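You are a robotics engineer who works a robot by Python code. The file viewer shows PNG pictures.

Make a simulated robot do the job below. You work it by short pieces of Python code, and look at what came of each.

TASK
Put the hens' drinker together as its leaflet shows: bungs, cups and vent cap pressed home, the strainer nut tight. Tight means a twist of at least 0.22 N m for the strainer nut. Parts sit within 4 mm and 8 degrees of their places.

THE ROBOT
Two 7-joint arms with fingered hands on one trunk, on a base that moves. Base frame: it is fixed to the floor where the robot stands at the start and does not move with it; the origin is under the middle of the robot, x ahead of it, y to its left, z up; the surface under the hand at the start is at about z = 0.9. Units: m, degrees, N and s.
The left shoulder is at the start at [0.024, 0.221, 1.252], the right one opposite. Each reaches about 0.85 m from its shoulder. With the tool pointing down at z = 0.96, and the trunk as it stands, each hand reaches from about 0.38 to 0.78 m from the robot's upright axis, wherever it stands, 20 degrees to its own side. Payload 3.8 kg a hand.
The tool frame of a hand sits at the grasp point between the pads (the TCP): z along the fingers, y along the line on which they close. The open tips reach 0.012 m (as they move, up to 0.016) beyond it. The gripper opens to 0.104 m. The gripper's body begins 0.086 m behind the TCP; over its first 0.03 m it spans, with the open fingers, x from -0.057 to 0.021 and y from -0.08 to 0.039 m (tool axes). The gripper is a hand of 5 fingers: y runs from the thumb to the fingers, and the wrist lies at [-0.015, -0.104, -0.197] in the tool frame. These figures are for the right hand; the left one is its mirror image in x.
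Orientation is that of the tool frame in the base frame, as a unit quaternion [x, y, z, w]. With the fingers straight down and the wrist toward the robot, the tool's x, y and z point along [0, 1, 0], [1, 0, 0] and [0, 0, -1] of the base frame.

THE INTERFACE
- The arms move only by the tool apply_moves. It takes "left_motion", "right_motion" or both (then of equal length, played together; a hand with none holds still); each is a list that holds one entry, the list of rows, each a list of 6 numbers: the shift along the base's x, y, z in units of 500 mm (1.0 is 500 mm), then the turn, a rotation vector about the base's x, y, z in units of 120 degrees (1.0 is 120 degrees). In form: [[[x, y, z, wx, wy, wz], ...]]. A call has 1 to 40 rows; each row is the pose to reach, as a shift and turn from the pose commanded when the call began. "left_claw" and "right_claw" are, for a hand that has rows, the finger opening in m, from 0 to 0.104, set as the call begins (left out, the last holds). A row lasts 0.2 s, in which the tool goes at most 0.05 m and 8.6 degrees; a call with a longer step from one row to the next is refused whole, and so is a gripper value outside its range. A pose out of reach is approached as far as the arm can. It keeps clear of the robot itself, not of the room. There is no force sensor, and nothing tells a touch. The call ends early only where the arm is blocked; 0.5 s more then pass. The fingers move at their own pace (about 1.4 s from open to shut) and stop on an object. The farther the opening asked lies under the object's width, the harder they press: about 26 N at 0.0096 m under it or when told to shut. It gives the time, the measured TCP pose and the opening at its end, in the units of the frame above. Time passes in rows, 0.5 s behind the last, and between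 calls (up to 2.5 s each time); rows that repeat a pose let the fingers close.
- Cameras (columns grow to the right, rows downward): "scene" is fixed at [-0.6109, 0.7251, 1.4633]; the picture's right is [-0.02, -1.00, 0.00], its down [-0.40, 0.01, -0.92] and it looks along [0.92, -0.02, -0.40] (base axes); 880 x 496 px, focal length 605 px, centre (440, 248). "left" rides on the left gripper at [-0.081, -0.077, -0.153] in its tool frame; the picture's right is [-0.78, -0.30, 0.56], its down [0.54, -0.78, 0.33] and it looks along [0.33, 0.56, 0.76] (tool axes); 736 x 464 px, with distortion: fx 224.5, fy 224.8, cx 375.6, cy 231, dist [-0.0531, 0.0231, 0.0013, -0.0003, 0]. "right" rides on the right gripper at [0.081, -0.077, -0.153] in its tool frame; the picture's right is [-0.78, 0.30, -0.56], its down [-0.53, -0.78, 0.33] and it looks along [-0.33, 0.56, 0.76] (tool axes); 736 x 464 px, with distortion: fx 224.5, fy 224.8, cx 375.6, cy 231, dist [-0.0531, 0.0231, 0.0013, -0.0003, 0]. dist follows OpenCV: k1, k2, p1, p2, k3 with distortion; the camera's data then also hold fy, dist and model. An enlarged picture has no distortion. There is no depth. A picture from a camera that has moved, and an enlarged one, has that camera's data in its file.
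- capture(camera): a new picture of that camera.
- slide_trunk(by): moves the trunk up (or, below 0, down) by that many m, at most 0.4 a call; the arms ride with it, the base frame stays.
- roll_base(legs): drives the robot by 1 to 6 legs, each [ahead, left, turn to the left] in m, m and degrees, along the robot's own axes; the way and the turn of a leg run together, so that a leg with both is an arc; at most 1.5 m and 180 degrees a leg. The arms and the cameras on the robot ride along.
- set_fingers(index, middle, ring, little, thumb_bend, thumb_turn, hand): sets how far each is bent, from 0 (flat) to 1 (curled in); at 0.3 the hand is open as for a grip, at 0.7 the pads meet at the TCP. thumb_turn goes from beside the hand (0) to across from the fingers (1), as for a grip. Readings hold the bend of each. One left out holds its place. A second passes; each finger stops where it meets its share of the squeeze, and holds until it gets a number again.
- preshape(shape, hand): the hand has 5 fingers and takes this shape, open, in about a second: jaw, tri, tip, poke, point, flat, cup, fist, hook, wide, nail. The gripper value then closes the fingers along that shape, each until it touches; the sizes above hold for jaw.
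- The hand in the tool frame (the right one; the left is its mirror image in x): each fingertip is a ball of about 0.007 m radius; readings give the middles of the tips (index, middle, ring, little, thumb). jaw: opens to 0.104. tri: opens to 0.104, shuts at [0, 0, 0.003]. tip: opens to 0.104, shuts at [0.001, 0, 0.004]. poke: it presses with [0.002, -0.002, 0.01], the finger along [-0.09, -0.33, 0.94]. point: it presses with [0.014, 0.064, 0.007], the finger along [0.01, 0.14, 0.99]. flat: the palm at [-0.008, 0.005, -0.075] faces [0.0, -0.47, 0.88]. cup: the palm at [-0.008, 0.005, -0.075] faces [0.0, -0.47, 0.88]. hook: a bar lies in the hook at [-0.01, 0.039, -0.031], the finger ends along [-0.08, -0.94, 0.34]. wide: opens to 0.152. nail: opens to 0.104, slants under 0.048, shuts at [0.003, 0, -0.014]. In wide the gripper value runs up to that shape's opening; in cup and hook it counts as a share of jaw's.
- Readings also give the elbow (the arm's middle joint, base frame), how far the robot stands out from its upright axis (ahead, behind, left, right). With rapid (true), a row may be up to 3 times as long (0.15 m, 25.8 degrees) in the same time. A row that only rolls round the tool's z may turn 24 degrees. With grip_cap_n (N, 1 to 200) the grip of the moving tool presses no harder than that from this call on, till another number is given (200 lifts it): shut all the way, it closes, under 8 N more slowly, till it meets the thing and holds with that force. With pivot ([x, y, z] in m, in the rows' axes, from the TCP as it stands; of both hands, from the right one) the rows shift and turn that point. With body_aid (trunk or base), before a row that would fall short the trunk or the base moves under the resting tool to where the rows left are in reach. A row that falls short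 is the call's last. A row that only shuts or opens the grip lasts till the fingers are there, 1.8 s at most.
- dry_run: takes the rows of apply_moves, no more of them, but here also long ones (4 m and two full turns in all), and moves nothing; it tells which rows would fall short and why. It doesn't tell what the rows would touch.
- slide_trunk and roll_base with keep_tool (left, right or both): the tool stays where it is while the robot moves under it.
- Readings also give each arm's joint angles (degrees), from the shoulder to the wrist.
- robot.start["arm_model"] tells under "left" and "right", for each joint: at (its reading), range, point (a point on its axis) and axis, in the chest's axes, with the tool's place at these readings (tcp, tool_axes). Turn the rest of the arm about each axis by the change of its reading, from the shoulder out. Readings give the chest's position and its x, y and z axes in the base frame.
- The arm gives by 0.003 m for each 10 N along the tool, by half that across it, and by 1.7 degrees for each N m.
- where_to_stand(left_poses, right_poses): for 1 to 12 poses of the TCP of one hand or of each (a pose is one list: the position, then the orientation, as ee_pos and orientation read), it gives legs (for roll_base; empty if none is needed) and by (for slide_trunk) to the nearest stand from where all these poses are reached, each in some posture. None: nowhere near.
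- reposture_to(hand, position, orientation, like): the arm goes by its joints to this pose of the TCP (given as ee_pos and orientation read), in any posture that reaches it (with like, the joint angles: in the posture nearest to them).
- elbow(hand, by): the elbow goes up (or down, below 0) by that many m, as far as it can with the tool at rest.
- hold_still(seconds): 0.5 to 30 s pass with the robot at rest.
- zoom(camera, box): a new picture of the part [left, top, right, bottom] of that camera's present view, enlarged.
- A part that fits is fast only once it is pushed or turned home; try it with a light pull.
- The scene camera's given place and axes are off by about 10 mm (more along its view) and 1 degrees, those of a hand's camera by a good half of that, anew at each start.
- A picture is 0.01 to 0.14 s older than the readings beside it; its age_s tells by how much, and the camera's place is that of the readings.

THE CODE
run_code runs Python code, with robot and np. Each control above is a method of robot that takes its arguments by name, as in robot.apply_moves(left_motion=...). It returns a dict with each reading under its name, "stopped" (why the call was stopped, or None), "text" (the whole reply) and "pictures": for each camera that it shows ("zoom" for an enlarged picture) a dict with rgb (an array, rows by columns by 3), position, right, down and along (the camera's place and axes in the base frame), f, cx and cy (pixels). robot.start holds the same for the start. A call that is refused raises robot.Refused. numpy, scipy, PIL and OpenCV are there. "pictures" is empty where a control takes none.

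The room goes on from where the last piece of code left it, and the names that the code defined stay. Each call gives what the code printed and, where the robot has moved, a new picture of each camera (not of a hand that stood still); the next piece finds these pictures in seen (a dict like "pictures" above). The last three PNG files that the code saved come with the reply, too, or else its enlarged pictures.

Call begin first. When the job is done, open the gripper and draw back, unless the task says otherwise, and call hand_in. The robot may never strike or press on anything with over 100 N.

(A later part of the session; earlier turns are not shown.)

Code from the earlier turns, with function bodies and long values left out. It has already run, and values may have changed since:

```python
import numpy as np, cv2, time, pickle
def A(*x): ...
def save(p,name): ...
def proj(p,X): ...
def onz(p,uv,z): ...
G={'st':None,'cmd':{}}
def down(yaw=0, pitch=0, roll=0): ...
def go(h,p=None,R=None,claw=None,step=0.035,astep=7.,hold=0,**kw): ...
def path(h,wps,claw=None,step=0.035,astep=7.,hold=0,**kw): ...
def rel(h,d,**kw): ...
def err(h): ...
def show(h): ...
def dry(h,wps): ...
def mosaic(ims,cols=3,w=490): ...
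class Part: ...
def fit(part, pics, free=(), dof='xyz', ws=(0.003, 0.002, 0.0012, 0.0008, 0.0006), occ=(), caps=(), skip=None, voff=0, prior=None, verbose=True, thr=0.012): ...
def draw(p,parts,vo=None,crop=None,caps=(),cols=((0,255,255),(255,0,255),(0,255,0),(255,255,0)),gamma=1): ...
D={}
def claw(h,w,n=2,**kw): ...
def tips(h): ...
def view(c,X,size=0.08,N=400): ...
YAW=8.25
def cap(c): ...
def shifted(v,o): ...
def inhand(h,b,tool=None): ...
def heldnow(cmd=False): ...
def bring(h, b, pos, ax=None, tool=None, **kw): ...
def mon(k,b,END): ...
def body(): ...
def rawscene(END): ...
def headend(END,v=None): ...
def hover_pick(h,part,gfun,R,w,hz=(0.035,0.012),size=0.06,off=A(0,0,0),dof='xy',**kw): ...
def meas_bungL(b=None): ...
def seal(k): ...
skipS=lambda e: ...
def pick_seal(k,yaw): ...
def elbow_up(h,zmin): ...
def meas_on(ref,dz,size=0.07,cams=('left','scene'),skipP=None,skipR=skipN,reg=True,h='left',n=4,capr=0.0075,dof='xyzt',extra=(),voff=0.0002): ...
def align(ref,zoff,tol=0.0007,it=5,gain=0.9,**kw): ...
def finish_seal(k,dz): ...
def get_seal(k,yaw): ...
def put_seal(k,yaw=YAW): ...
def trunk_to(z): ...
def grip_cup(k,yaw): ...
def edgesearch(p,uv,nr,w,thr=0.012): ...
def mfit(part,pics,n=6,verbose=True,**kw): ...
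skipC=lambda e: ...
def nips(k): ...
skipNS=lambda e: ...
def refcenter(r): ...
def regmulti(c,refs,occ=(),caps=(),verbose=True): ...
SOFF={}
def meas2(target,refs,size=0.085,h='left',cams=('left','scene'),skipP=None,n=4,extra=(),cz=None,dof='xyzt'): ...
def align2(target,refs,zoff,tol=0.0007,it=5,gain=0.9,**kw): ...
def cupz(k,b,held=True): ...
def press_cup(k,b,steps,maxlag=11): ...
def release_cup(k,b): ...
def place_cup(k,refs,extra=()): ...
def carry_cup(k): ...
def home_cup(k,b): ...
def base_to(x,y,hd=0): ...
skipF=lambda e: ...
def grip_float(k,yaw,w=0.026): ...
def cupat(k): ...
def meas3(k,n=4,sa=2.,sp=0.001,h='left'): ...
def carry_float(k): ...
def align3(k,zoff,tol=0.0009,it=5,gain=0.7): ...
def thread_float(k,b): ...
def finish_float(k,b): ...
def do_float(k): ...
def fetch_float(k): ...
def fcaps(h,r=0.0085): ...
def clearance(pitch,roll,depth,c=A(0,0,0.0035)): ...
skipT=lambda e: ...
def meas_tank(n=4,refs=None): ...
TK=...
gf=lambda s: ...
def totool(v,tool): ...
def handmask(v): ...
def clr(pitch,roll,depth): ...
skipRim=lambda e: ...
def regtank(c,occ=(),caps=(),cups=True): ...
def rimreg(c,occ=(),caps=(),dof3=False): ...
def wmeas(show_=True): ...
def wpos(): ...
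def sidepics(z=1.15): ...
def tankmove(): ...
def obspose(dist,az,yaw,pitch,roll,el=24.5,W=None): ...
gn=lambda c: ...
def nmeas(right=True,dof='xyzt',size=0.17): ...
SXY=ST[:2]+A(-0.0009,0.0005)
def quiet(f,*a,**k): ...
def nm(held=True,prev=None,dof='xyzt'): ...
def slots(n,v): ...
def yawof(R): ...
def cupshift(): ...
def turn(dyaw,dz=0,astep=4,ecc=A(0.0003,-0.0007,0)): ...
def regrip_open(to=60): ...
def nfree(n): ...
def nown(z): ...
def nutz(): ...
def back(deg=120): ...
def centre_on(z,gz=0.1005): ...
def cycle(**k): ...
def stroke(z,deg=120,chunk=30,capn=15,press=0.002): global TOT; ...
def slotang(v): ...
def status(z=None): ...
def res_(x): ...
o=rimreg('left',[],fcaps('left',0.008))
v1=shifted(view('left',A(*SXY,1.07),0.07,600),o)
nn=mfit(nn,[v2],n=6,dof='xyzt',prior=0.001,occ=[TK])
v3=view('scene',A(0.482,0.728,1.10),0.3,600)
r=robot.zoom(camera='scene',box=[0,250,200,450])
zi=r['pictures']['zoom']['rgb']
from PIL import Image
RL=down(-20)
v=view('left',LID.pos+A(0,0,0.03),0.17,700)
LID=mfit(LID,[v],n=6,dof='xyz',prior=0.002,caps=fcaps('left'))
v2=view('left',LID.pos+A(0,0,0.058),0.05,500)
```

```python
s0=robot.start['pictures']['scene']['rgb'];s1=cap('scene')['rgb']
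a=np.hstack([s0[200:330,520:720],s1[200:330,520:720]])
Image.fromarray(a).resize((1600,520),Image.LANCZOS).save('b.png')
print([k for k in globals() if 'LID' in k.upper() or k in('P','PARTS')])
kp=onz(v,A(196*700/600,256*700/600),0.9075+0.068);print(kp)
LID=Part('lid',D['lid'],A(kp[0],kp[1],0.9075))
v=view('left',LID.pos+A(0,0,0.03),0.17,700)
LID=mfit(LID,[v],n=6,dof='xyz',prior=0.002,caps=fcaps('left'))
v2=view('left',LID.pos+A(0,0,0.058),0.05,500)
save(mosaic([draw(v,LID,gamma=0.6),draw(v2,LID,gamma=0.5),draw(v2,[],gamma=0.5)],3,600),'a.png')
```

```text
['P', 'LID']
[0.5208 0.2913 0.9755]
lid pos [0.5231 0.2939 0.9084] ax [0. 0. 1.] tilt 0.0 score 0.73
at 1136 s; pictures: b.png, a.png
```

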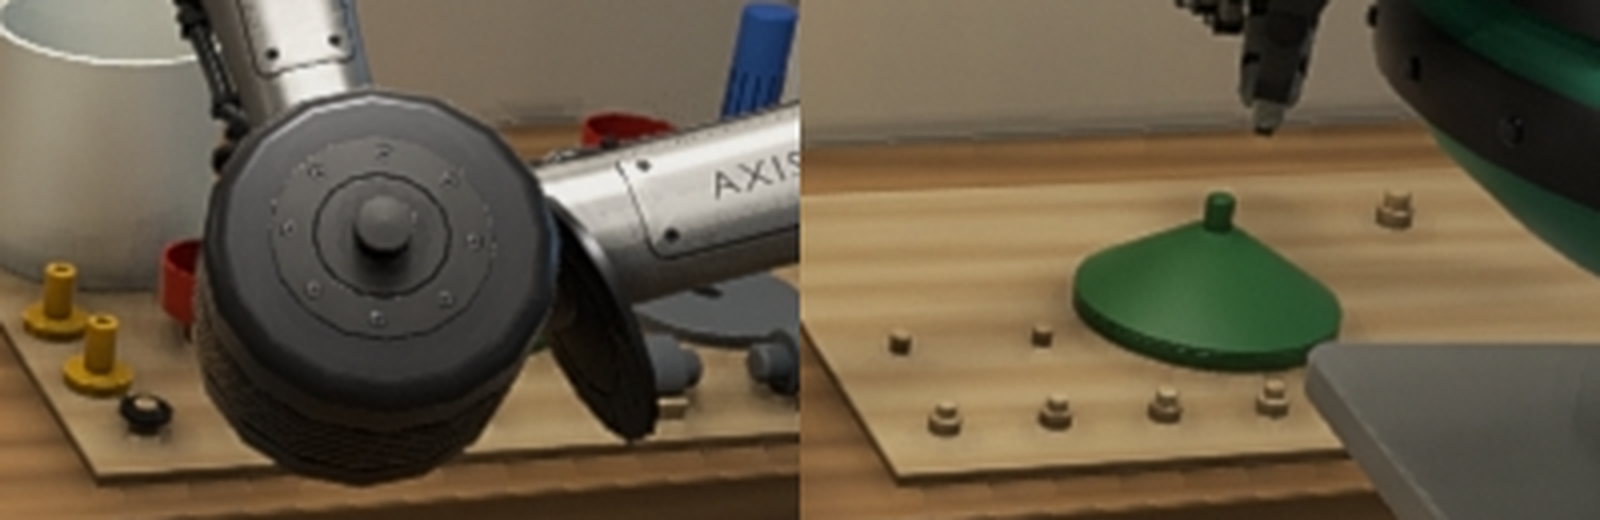

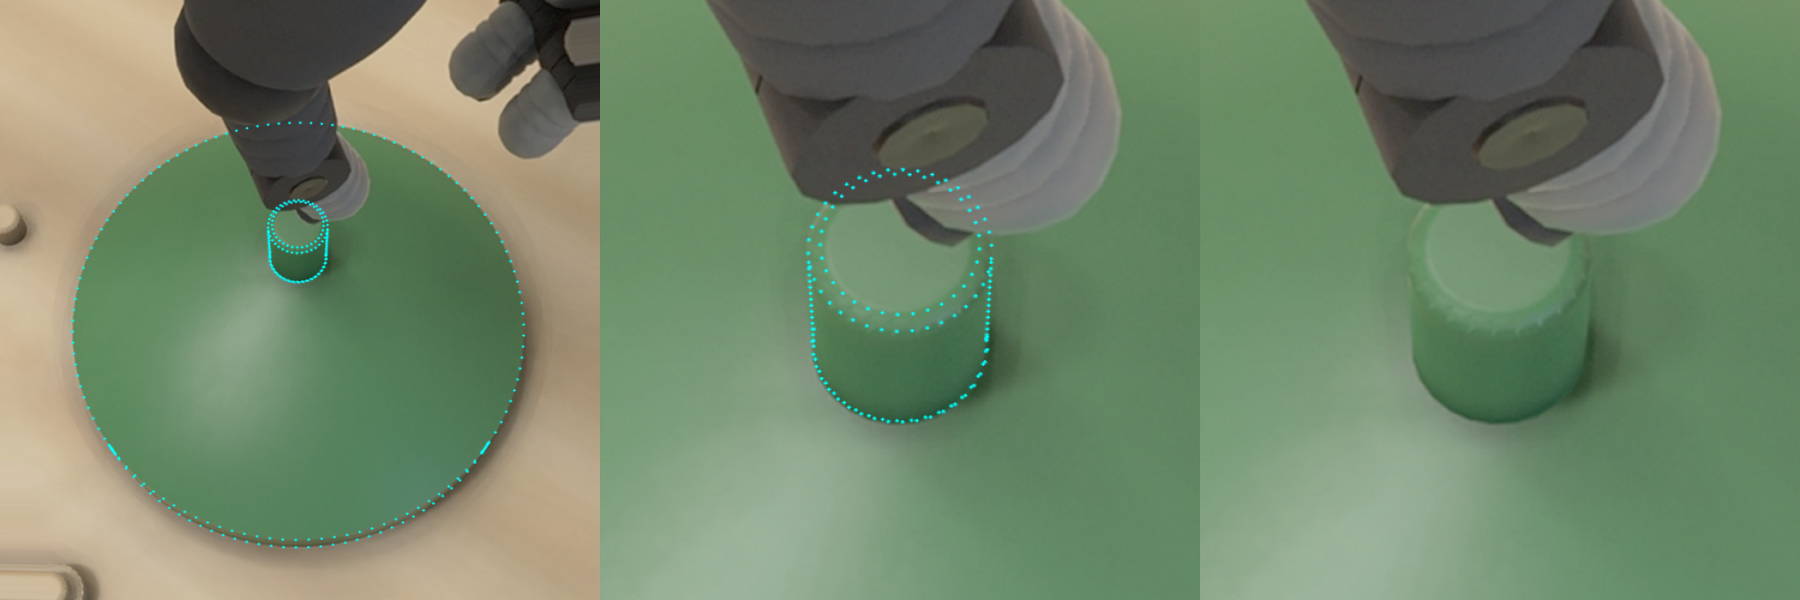

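```python
ims=[]
for c in ('left','right'):
    p=dict(robot.start['pictures'][c]);p['cam']=c
    try:
        old=Part('lid',D['lid'],A(0.5367,0.2708,0.9075))
        uv=proj(p,old.pos+A(0,0,0.03));print(c,uv)
        ims.append(draw(p,[old,LID]))
    except Exception as ex: print(c,ex)
if ims: save(mosaic(ims,2,736),'b.png')
gl=lambda c:c.pos+A(0,0,0.068-0.008+0.0035)-RL.apply([0,0.001,0])
LID,d,im=hover_pick('left',LID,gl,RL,0.026,hz=(0.04,0.018),size=0.16,off=A(0,0,0.03))
v2=view('left',LID.pos+A(0,0,0.058),0.06,500)
save(mosaic([im[-1],draw(v2,LID,gamma=0.5)],2,600),'a.png')
```

```text
left [505.4486 162.1585]
right [123.9604 240.5399]
lid pos [0.5224 0.293  0.9084] ax [0. 0. 1.] tilt 0.0 score 0.64
lid pos [0.5215 0.2943 0.9084] ax [0. 0. 1.] tilt 0.0 score 0.40
lid pos [0.5217 0.2929 0.9084] ax [0. 0. 1.] tilt 0.0 score 0.45
left over [-0.1 -0.7 -0.7] err [0.3 0.3 1. ]
at 1139 s; pictures: scene, left, b.png, a.png
```

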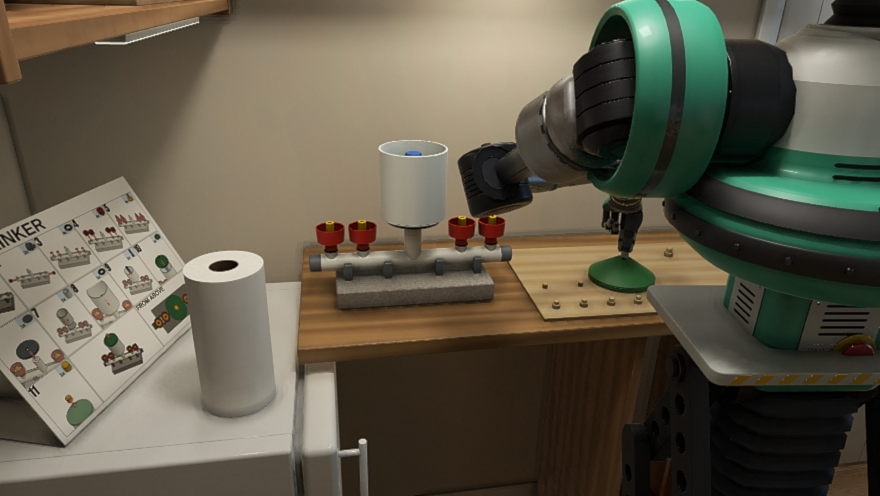

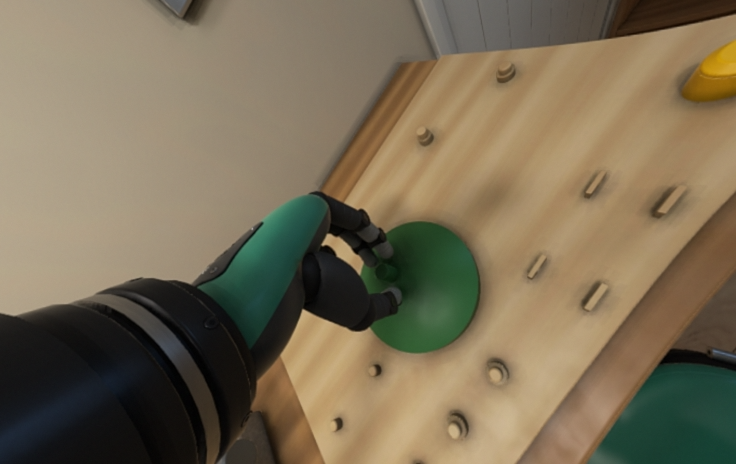

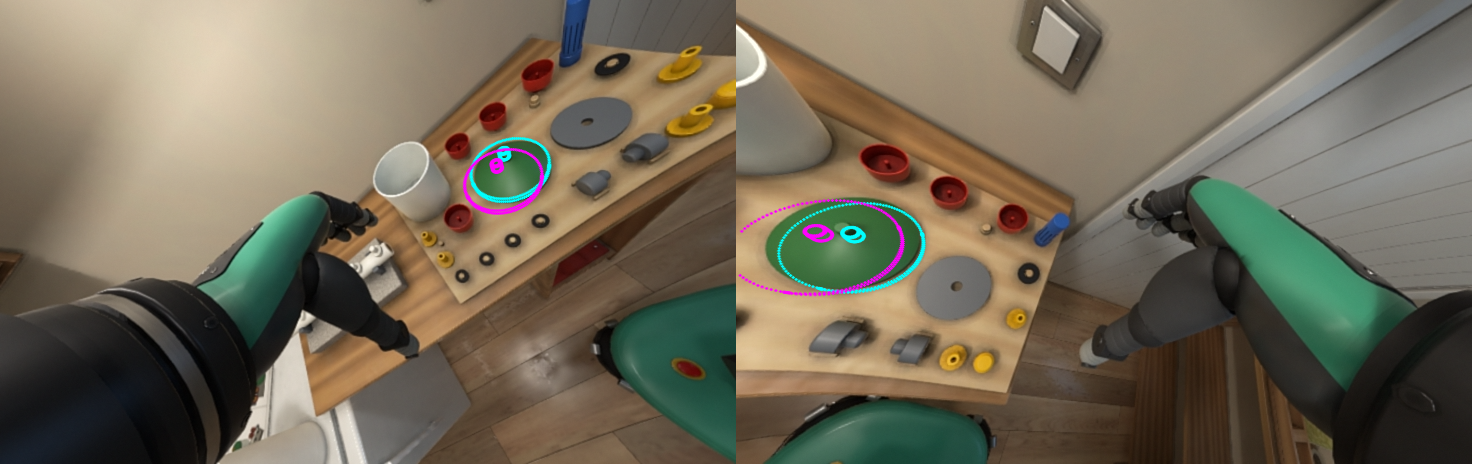

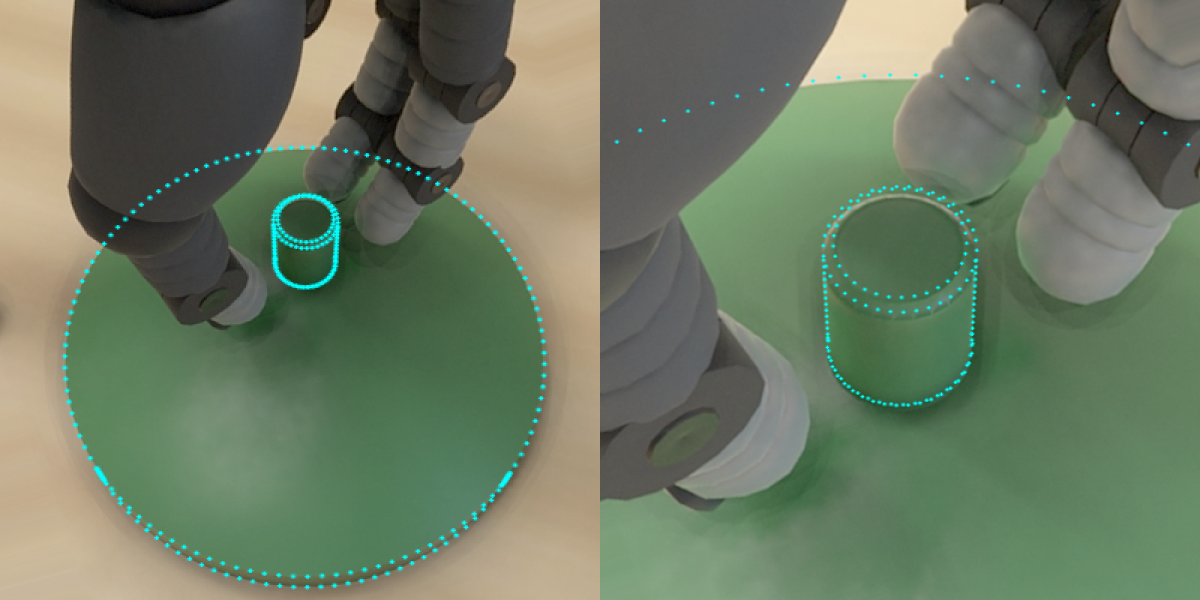

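```python
rel('left',[-0.0004,-0.0007,-0.0015],hold=1)
claw('left',0.0,7,grip_cap_n=12);print(tips('left')[[0,1,4]].ravel()*1000,err('left'));show('left')
cap('left');v=view('left',LID.pos+A(0,0,0.03),0.17,700)
L2=mfit(LID,[v],n=6,dof='xyzt',prior=0.001,caps=fcaps('left',0.007));inhand('left',L2,v['tool'])
rel('left',[0,0,0.02],step=0.005,hold=1);show('left')
cap('left');cap('scene');b=heldnow();v=view('left',b.pos+A(0,0,0.03),0.17,700);vsn=shifted(view('scene',b.pos+A(0,0,0.03),0.17,600),SOFF['cur'])
L3=mfit(b,[v,vsn],n=6,dof='xyzt',voff=0.001,caps=fcaps('left',0.007));inhand('left',L3,v['tool']);print(G['held'][2]*1000,G['held'][3])
save(mosaic([draw(v,L3,gamma=0.6),draw(vsn,L3,gamma=0.6)],2,600),'a.png')
```

```text
[ -9.1   6.1   4.3   9.4   8.4   4.   -0.1 -13.8   3.6] (array([-0.1839,  0.5511,  1.5513]), array([0.0187, 0.5727, 0.2094]))
left pos [0.5208 0.2937 0.9709] err mm [-0.2  0.6  1.6] deg [0.  0.6 0.2] w 0.0059 elb [0.2388, 0.6112, 1.1995] q [54.7, 23.5, -75.1, 86.0, 32.6, -59.7, 46.3]
lid pos [0.5189 0.2946 0.9077] ax [-0.001 -0.001  1.   ] tilt 0.1 score 0.63
left pos [0.5215 0.2948 0.9909] err mm [0.5 1.7 1.6] deg [0.  0.6 0.2] w 0.0062 elb [0.2399, 0.6127, 1.2075] q [55.9, 24.2, -74.0, 88.3, 33.9, -62.3, 45.9]
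lid pos [0.5187 0.2961 0.929 ] ax [ 0.026 -0.024  0.999] tilt 2.0 score 0.57
[ 1.4336 -2.4417 62.6702] [-0.0149  0.0234 -0.9996]
at 1144 s; pictures: scene, left, a.png
```

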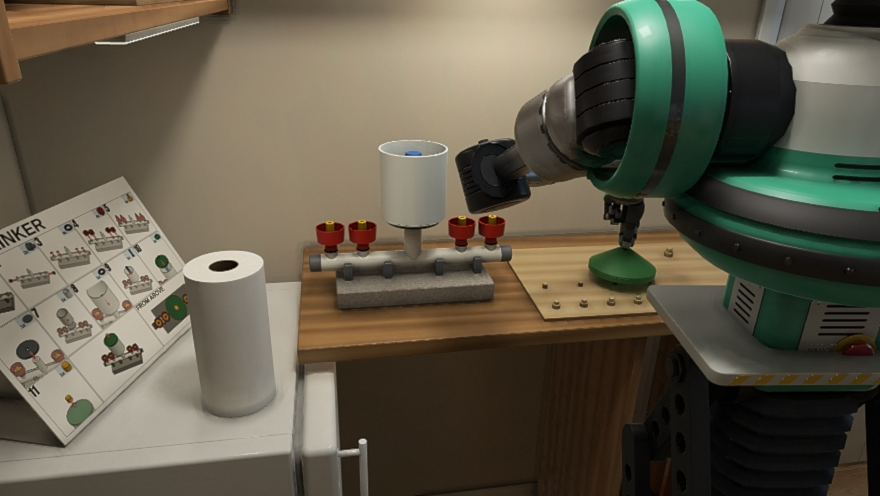

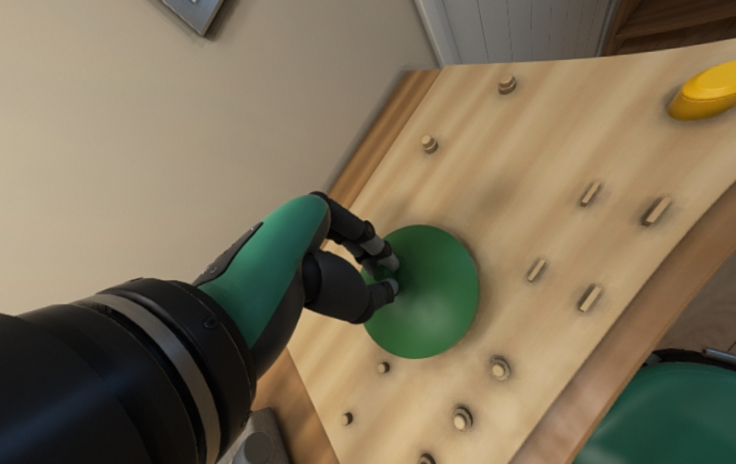

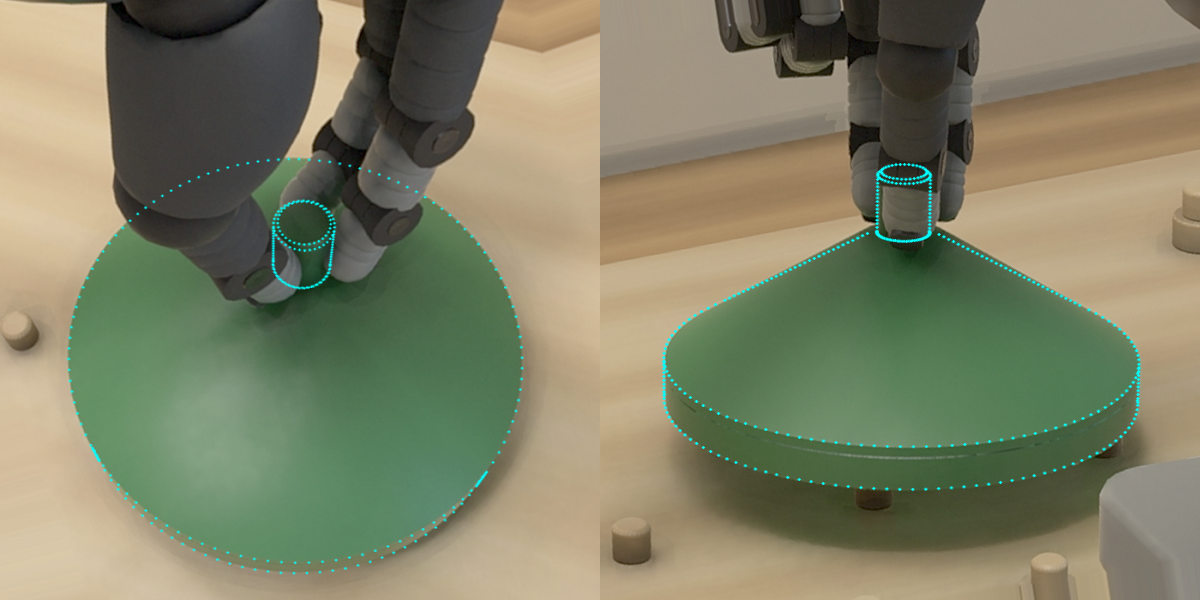

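```python
rel('left',[0,0,0.07],step=0.012,hold=1);show('left')
cap('left');cap('scene');b=heldnow();v=view('left',b.pos+A(0,0,0.03),0.17,700);vsn=shifted(view('scene',b.pos+A(0,0,-0.02),0.25,700),SOFF['cur'])
L3=mfit(b,[v,vsn],n=6,dof='xyzt',voff=0.001,caps=fcaps('left',0.007));inhand('left',L3,v['tool']);print(G['held'][2]*1000,G['held'][3])
save(mosaic([draw(v,L3,gamma=0.6),draw(vsn,[],gamma=0.6)],2,700),'a.png')
```

```text
left pos [0.5201 0.2929 1.0609] err mm [-0.9 -0.2  1.6] deg [0.2 0.5 0.2] w 0.0062 elb [0.2507, 0.6199, 1.2336] q [61.6, 25.6, -71.1, 93.9, 39.6, -70.0, 45.2]
lid pos [0.5184 0.2962 0.9986] ax [ 0.027 -0.026  0.999] tilt 2.1 score 0.58
[ 1.6598 -2.1533 62.4938] [-0.0154  0.0236 -0.9996]
at 1145 s; pictures: scene, left, a.png
```

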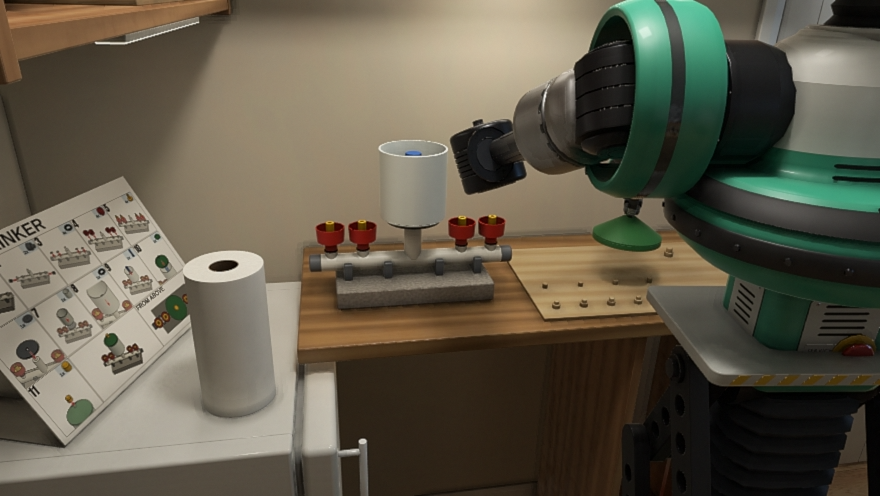

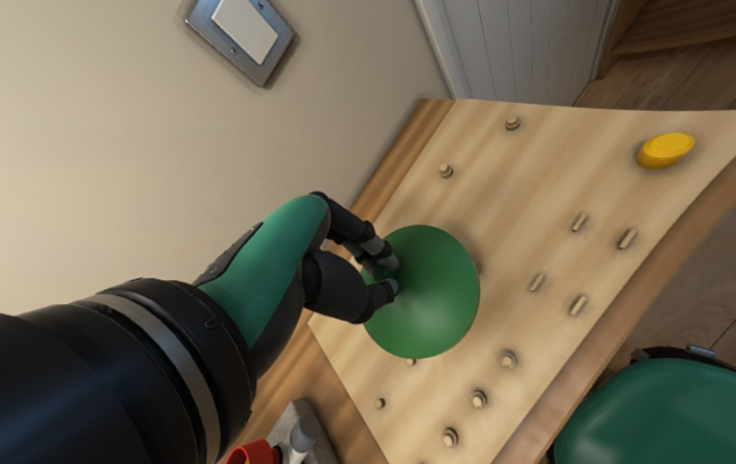

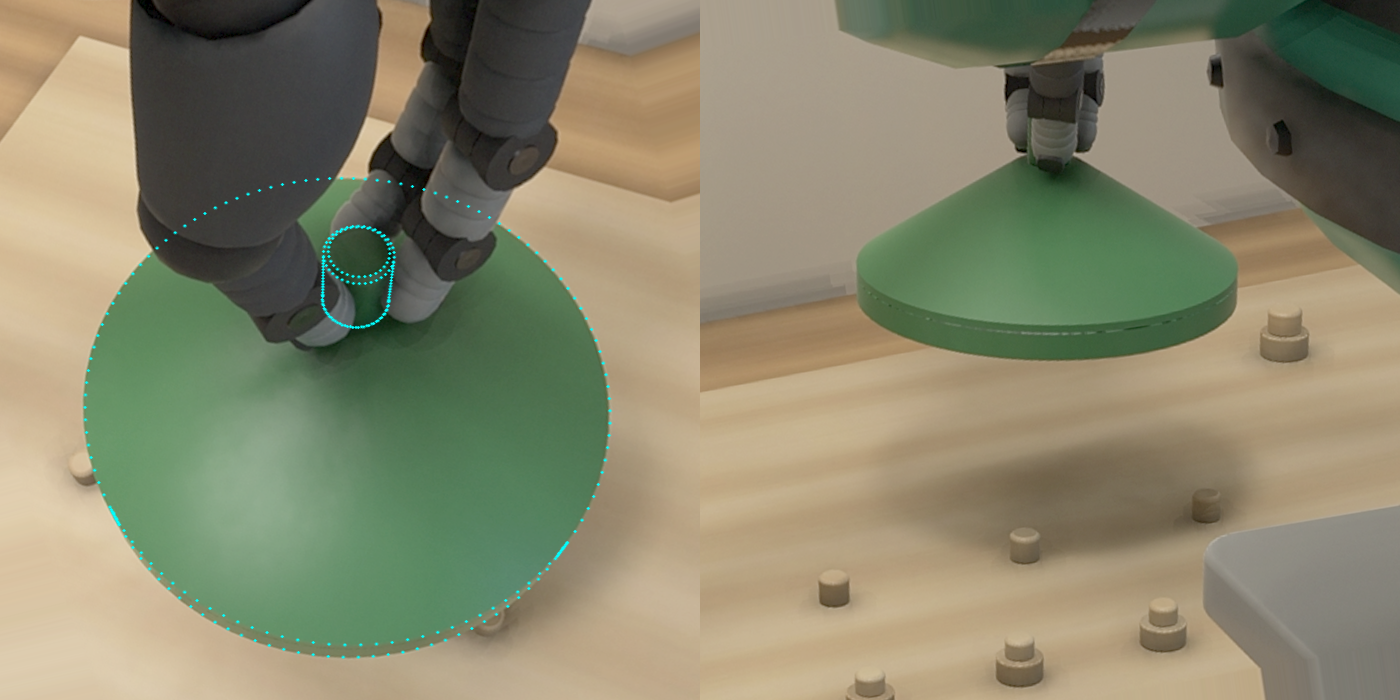

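```python
path('left',[(A(0.51,0.34,1.18),down(-15)),(A(0.49,0.46,1.272),down(-5))],step=0.018,astep=3,hold=1);show('left')
go('left',A(0.4817,0.728,1.272),down(YAW),step=0.018,astep=3,hold=1);show('left')
path('right',[(A(0.48,0.15,1.24),down(35,70)),(A(0.50,0.36,1.28),down(60,78))],step=0.03,astep=6,hold=1)
TKC=TK.pos[:2].copy()
def lm():
    b=heldnow();cp=fcaps('left',0.007);vs=[]
    for c in ('left','right','scene'):
        cap(c)
        if c=='left': o=np.zeros(3)
        else:
            v=view(c,TK.pos+A(0,0,0.07),0.2,750)
            q=fit(TK,[v],dof='',voff=0.0015,occ=[b],caps=cp,skip=skipT,thr=0.008,verbose=False);o=q.vo[0];print('  reg',c,(o*1000).round(1),np.round(q.q,2))
        v=view(c,b.pos+A(0,0,0.02),0.17,700)
        if v is not None: vs.append(shifted(v,o))
    L=mfit(b,vs[1:],n=6,dof='xyzt',voff=0.0002,caps=cp,verbose=False)
    inhand('left',L)
    print('lid off',((L.pos[:2]-TKC)*1000).round(1),'z %.4f'%L.pos[2],'tilt',np.degrees(L.ax[:2]).round(1),'sc %.2f'%L.score,'inhand',(G['held'][2]*1000).round(1),'lag',err('left')[0].round(1))
    G['ims']=[draw(v,[L,TK],gamma=0.7) for v in vs];G['vs']=vs
    return L
L=lm()
save(mosaic(G['ims'],3,600),'a.png')
```

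```text
left pos [0.4906 0.4611 1.274 ] err mm [0.6 1.1 2. ] deg [-0.1  0.3 -0.4] w 0.0051 elb [0.2133, 0.7167, 1.3165] q [74.6, 48.1, -52.1, 111.5, 60.5, -93.7, 45.9]
left pos [0.481  0.7298 1.2732] err mm [-0.7  1.8  1.2] deg [-0.3  0.5 -0.2] w 0.0051 elb [0.083, 0.8003, 1.3402] q [62.9, 78.5, -40.2, 100.5, 73.1, -80.4, 25.0]
  reg right [-2.1 -3.7  2.1] [368.     0.19   0.51]
  reg scene [0.3 0.6 0.4] [304.     0.12   0.61]
lid off [-3.7 -0. ] z 1.2110 tilt [1.9 0.8] sc 0.40 inhand [ 0.8 -3.  61.9] lag [0.  0.9 0.9]
at 1157 s; pictures: scene, right, left, a.png
```

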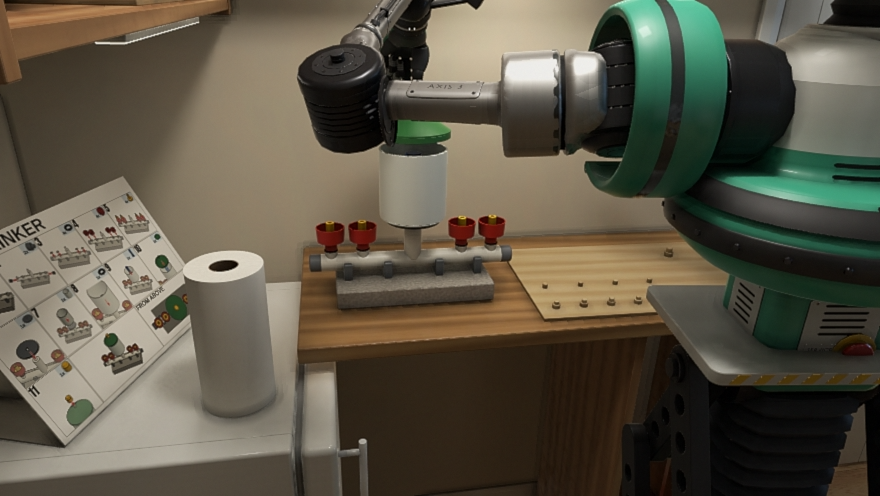

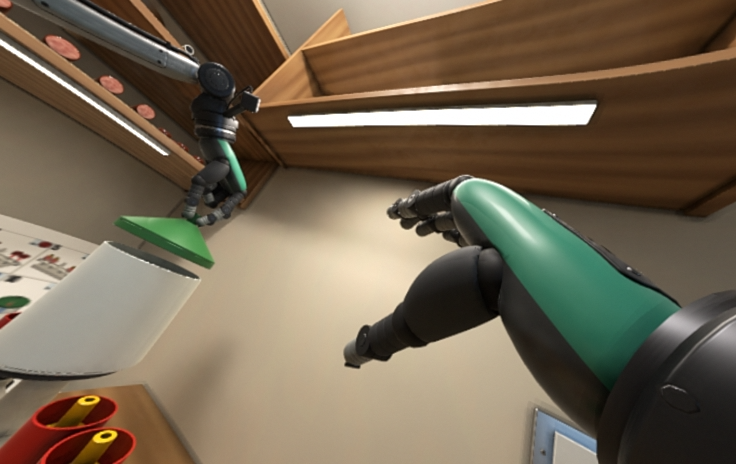

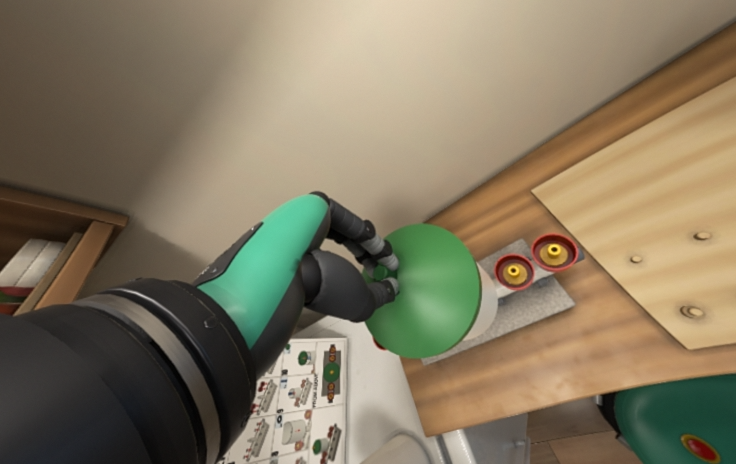

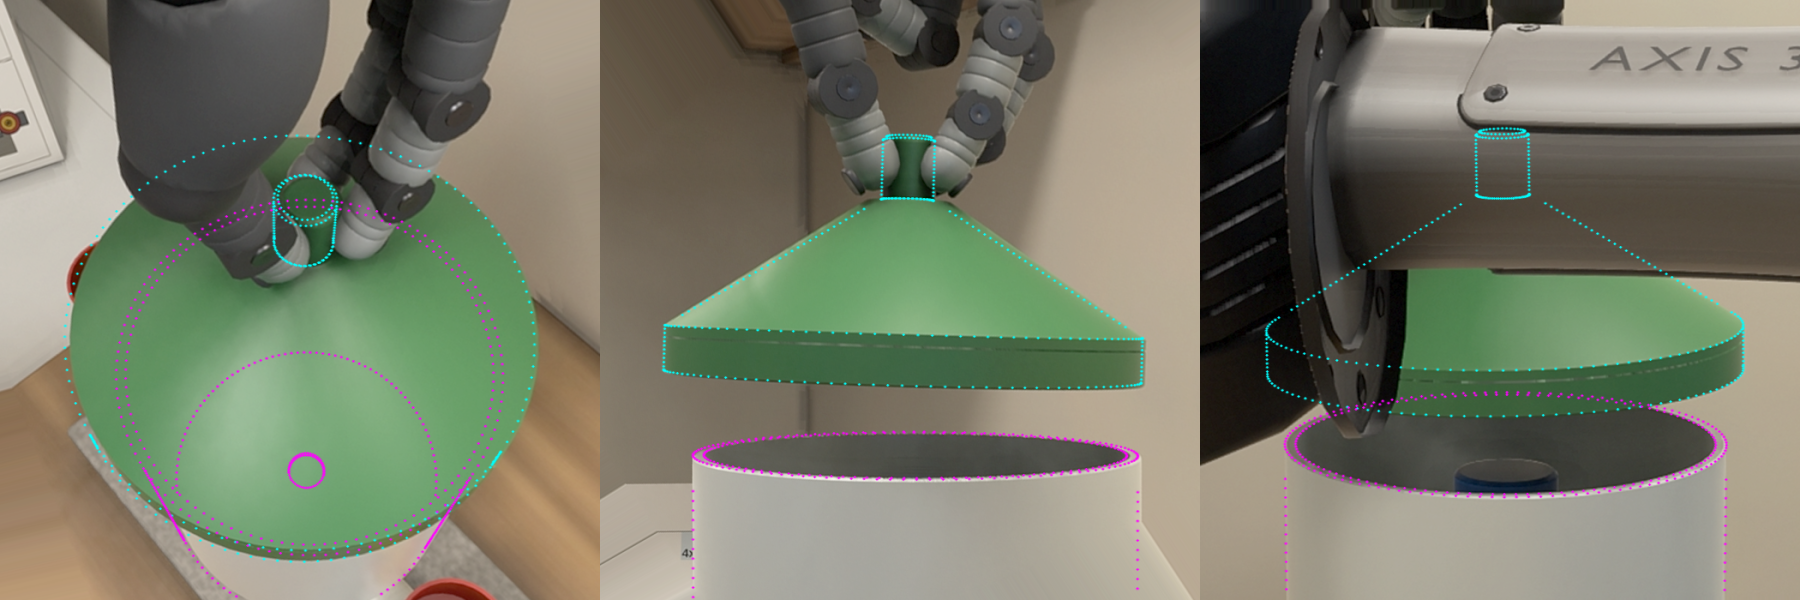

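```python
bring('left',L,A(*TKC,1.197),[0,0,1],step=0.005,hold=1)
L=lm()
for i in range(4):
    d=TKC-L.pos[:2]
    if np.hypot(*d)<0.0006 and L.tilt()<1.0: break
    if L.tilt()>=1.0: bring('left',L,A(*TKC,1.193),[0,0,1],step=0.003,hold=1)
    else: rel('left',[d[0]*0.8,d[1]*0.8,np.clip(1.193-L.pos[2],-0.003,0.003)],step=0.002,hold=1)
    L=lm()
save(mosaic(G['ims'],3,600),'a.png')
```

```text
reg right [-0.6  0.8  1.3] [285.     0.17   0.54]
  reg scene [0.6 0.6 0.3] [242.     0.14   0.58]
lid off [-0.2  0.4] z 1.1966 tilt [-0.1  0.2] sc 0.43 inhand [ 1.  -2.8 62.6] lag [-0.9  1.1  1.3]
at 1158 s; pictures: scene, left, a.png
```

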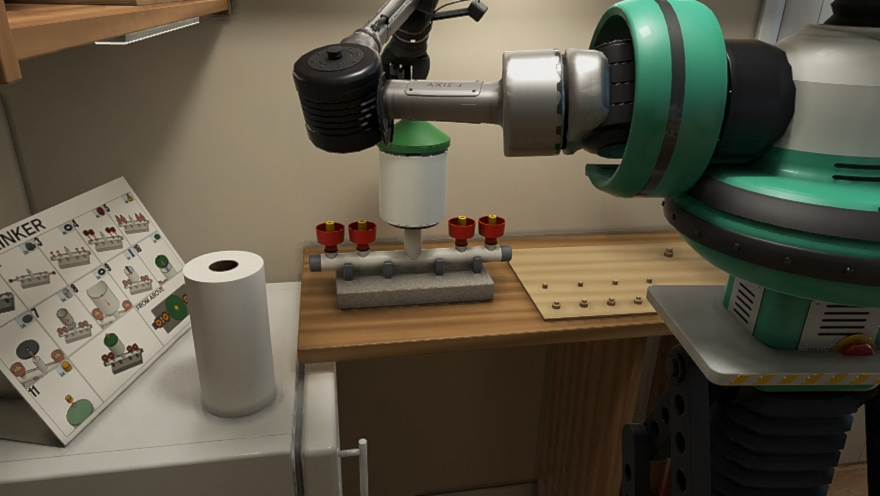

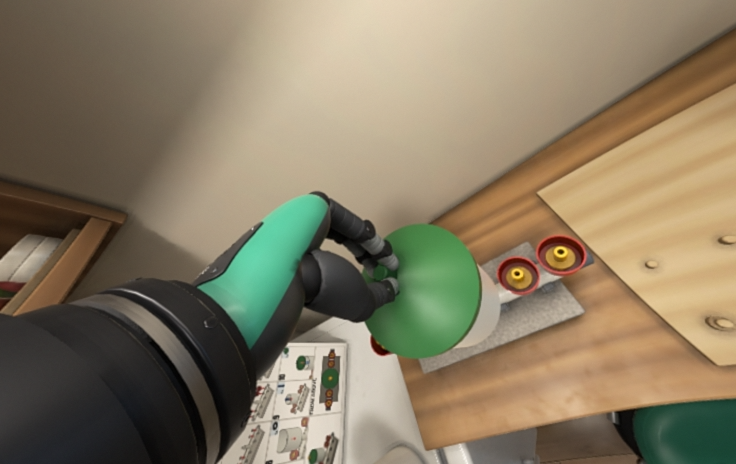

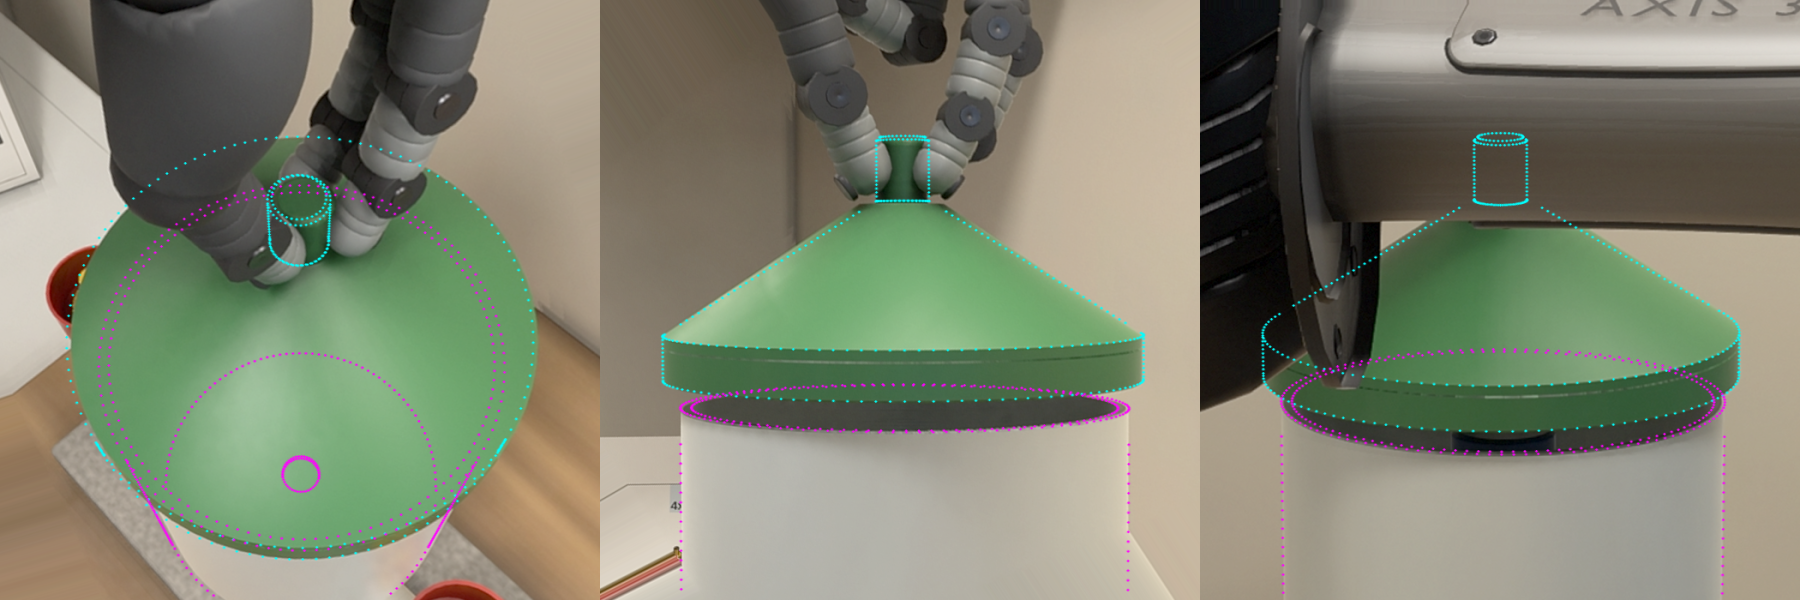

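```python
rel('left',[0.0003,-0.0003,-0.005],step=0.002,hold=1);L=lm()
for i in range(7):
    d=TKC-L.pos[:2]
    rel('left',[d[0]*0.6,d[1]*0.6,-0.0028],step=0.0014,hold=1);L=quiet(lm)
    print('off',((L.pos[:2]-TKC)*1000).round(1),'z %.4f'%L.pos[2],'tilt',np.degrees(L.ax[:2]).round(1),'inhand',(G['held'][2]*1000).round(1),'lag',err('left')[0].round(1))
    if err('left')[0][2]>3.2 or L.tilt()>2.5: break
save(mosaic(G['ims'],3,600),'a.png')
```

```text
reg right [-2.1 -1.7  1.1] [244.     0.19   0.54]
  reg scene [0.5 0.6 0.4] [218.     0.1    0.71]
lid off [-0.  -0.7] z 1.1917 tilt [0.1 0.5] sc 0.45 inhand [ 0.9 -3.8 63.8] lag [0.1 0.5 2.5]
off [0.6 0.9] z 1.1875 tilt [-0.2  0.3] inhand [ 1.4 -2.6 64.2] lag [-0.3  1.1  1.5]
off [-0.6 -0.7] z 1.1858 tilt [1.4 0.7] inhand [ 1.2 -4.5 63.6] lag [0.5 0.4 2.1]
off [-0.9 -0.9] z 1.1818 tilt [1.8 2.1] inhand [ 0.1 -5.5 63.6] lag [0.6 1.1 0.9]
at 1162 s; pictures: scene, left, a.png
```

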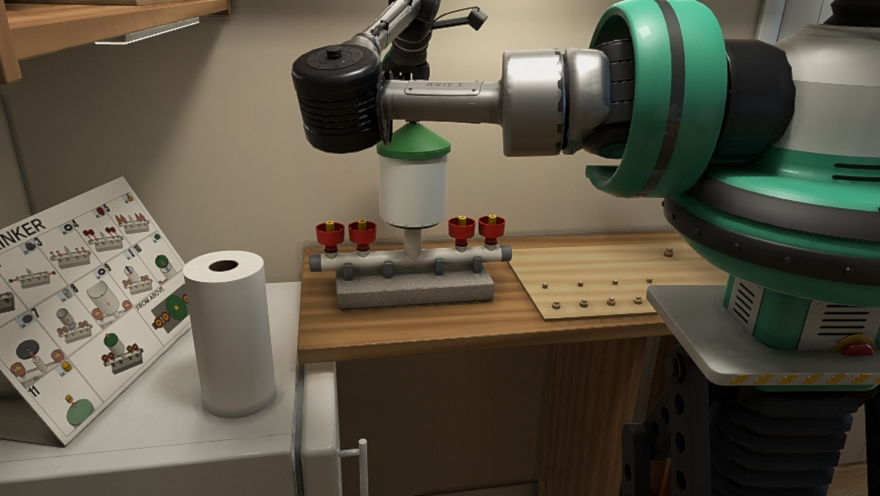

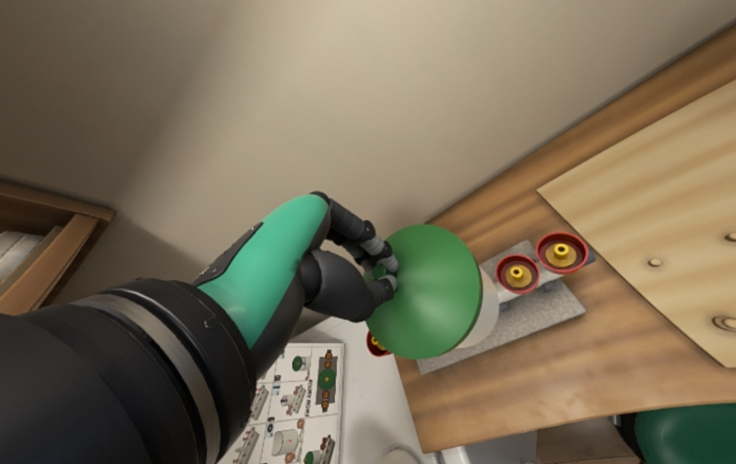

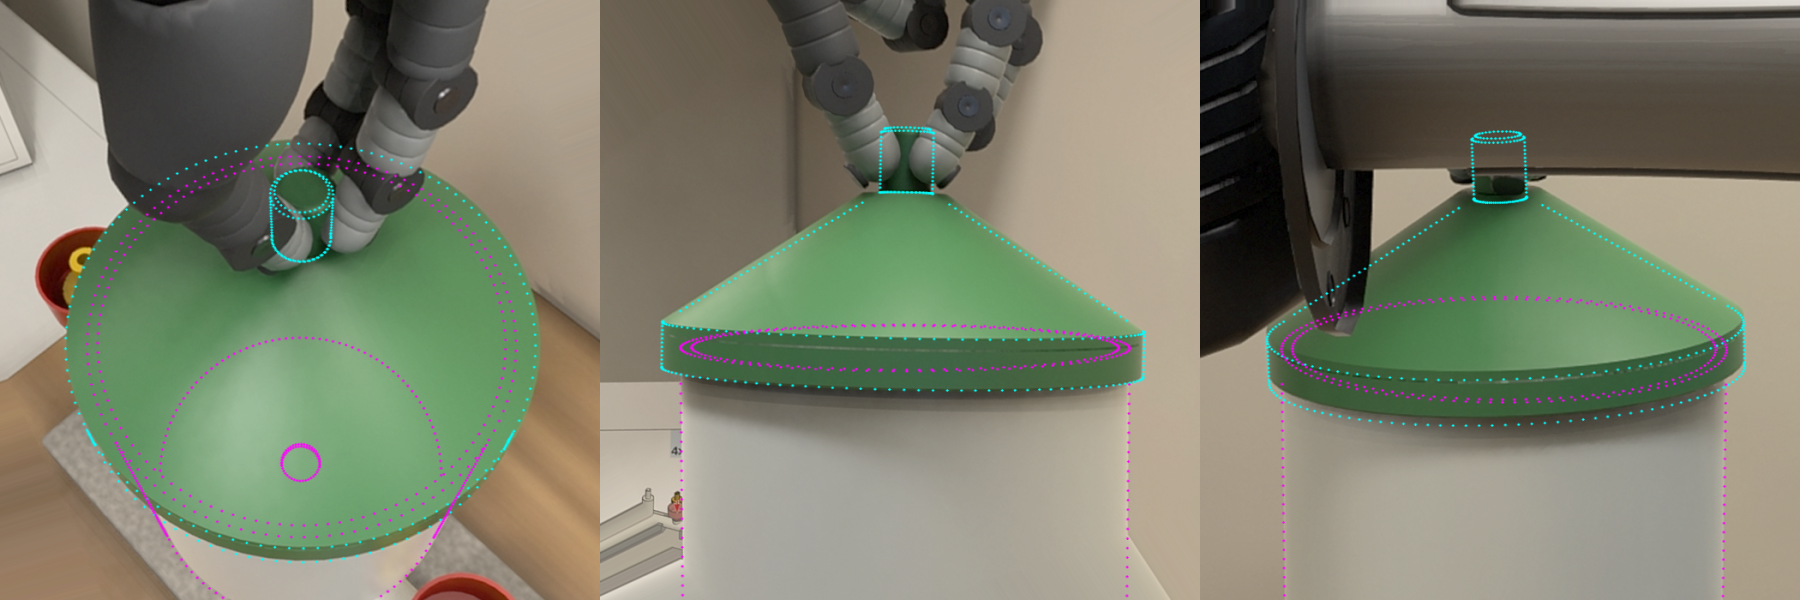

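```python
rel('left',[-0.001,-0.0012,0.0],step=0.001,hold=1);L=lm()
ims=[]
for c,pts in (('right',[(-0.063,0.01),(0.063,-0.01)]),('scene',[(0,0.063),(0,-0.063)])):
    for dx,dy in pts: ims.append(draw(view(c,A(TKC[0]+dx,TKC[1]+dy,1.185),0.05,400),[],gamma=0.7))
save(mosaic(ims,4,400),'b.png');save(mosaic(G['ims'],3,600),'a.png')
```

```text
reg right [-0.9  0.8 -0.3] [129.     0.09   0.84]
  reg scene [0.4 0.7 0.7] [125.     0.06   0.82]
lid off [-0.9 -1.2] z 1.1798 tilt [1.2 1.1] sc 0.39 inhand [ 0.  -4.1 65.1] lag [0.2 1.7 0.4]
at 1163 s; pictures: scene, b.png, a.png
```

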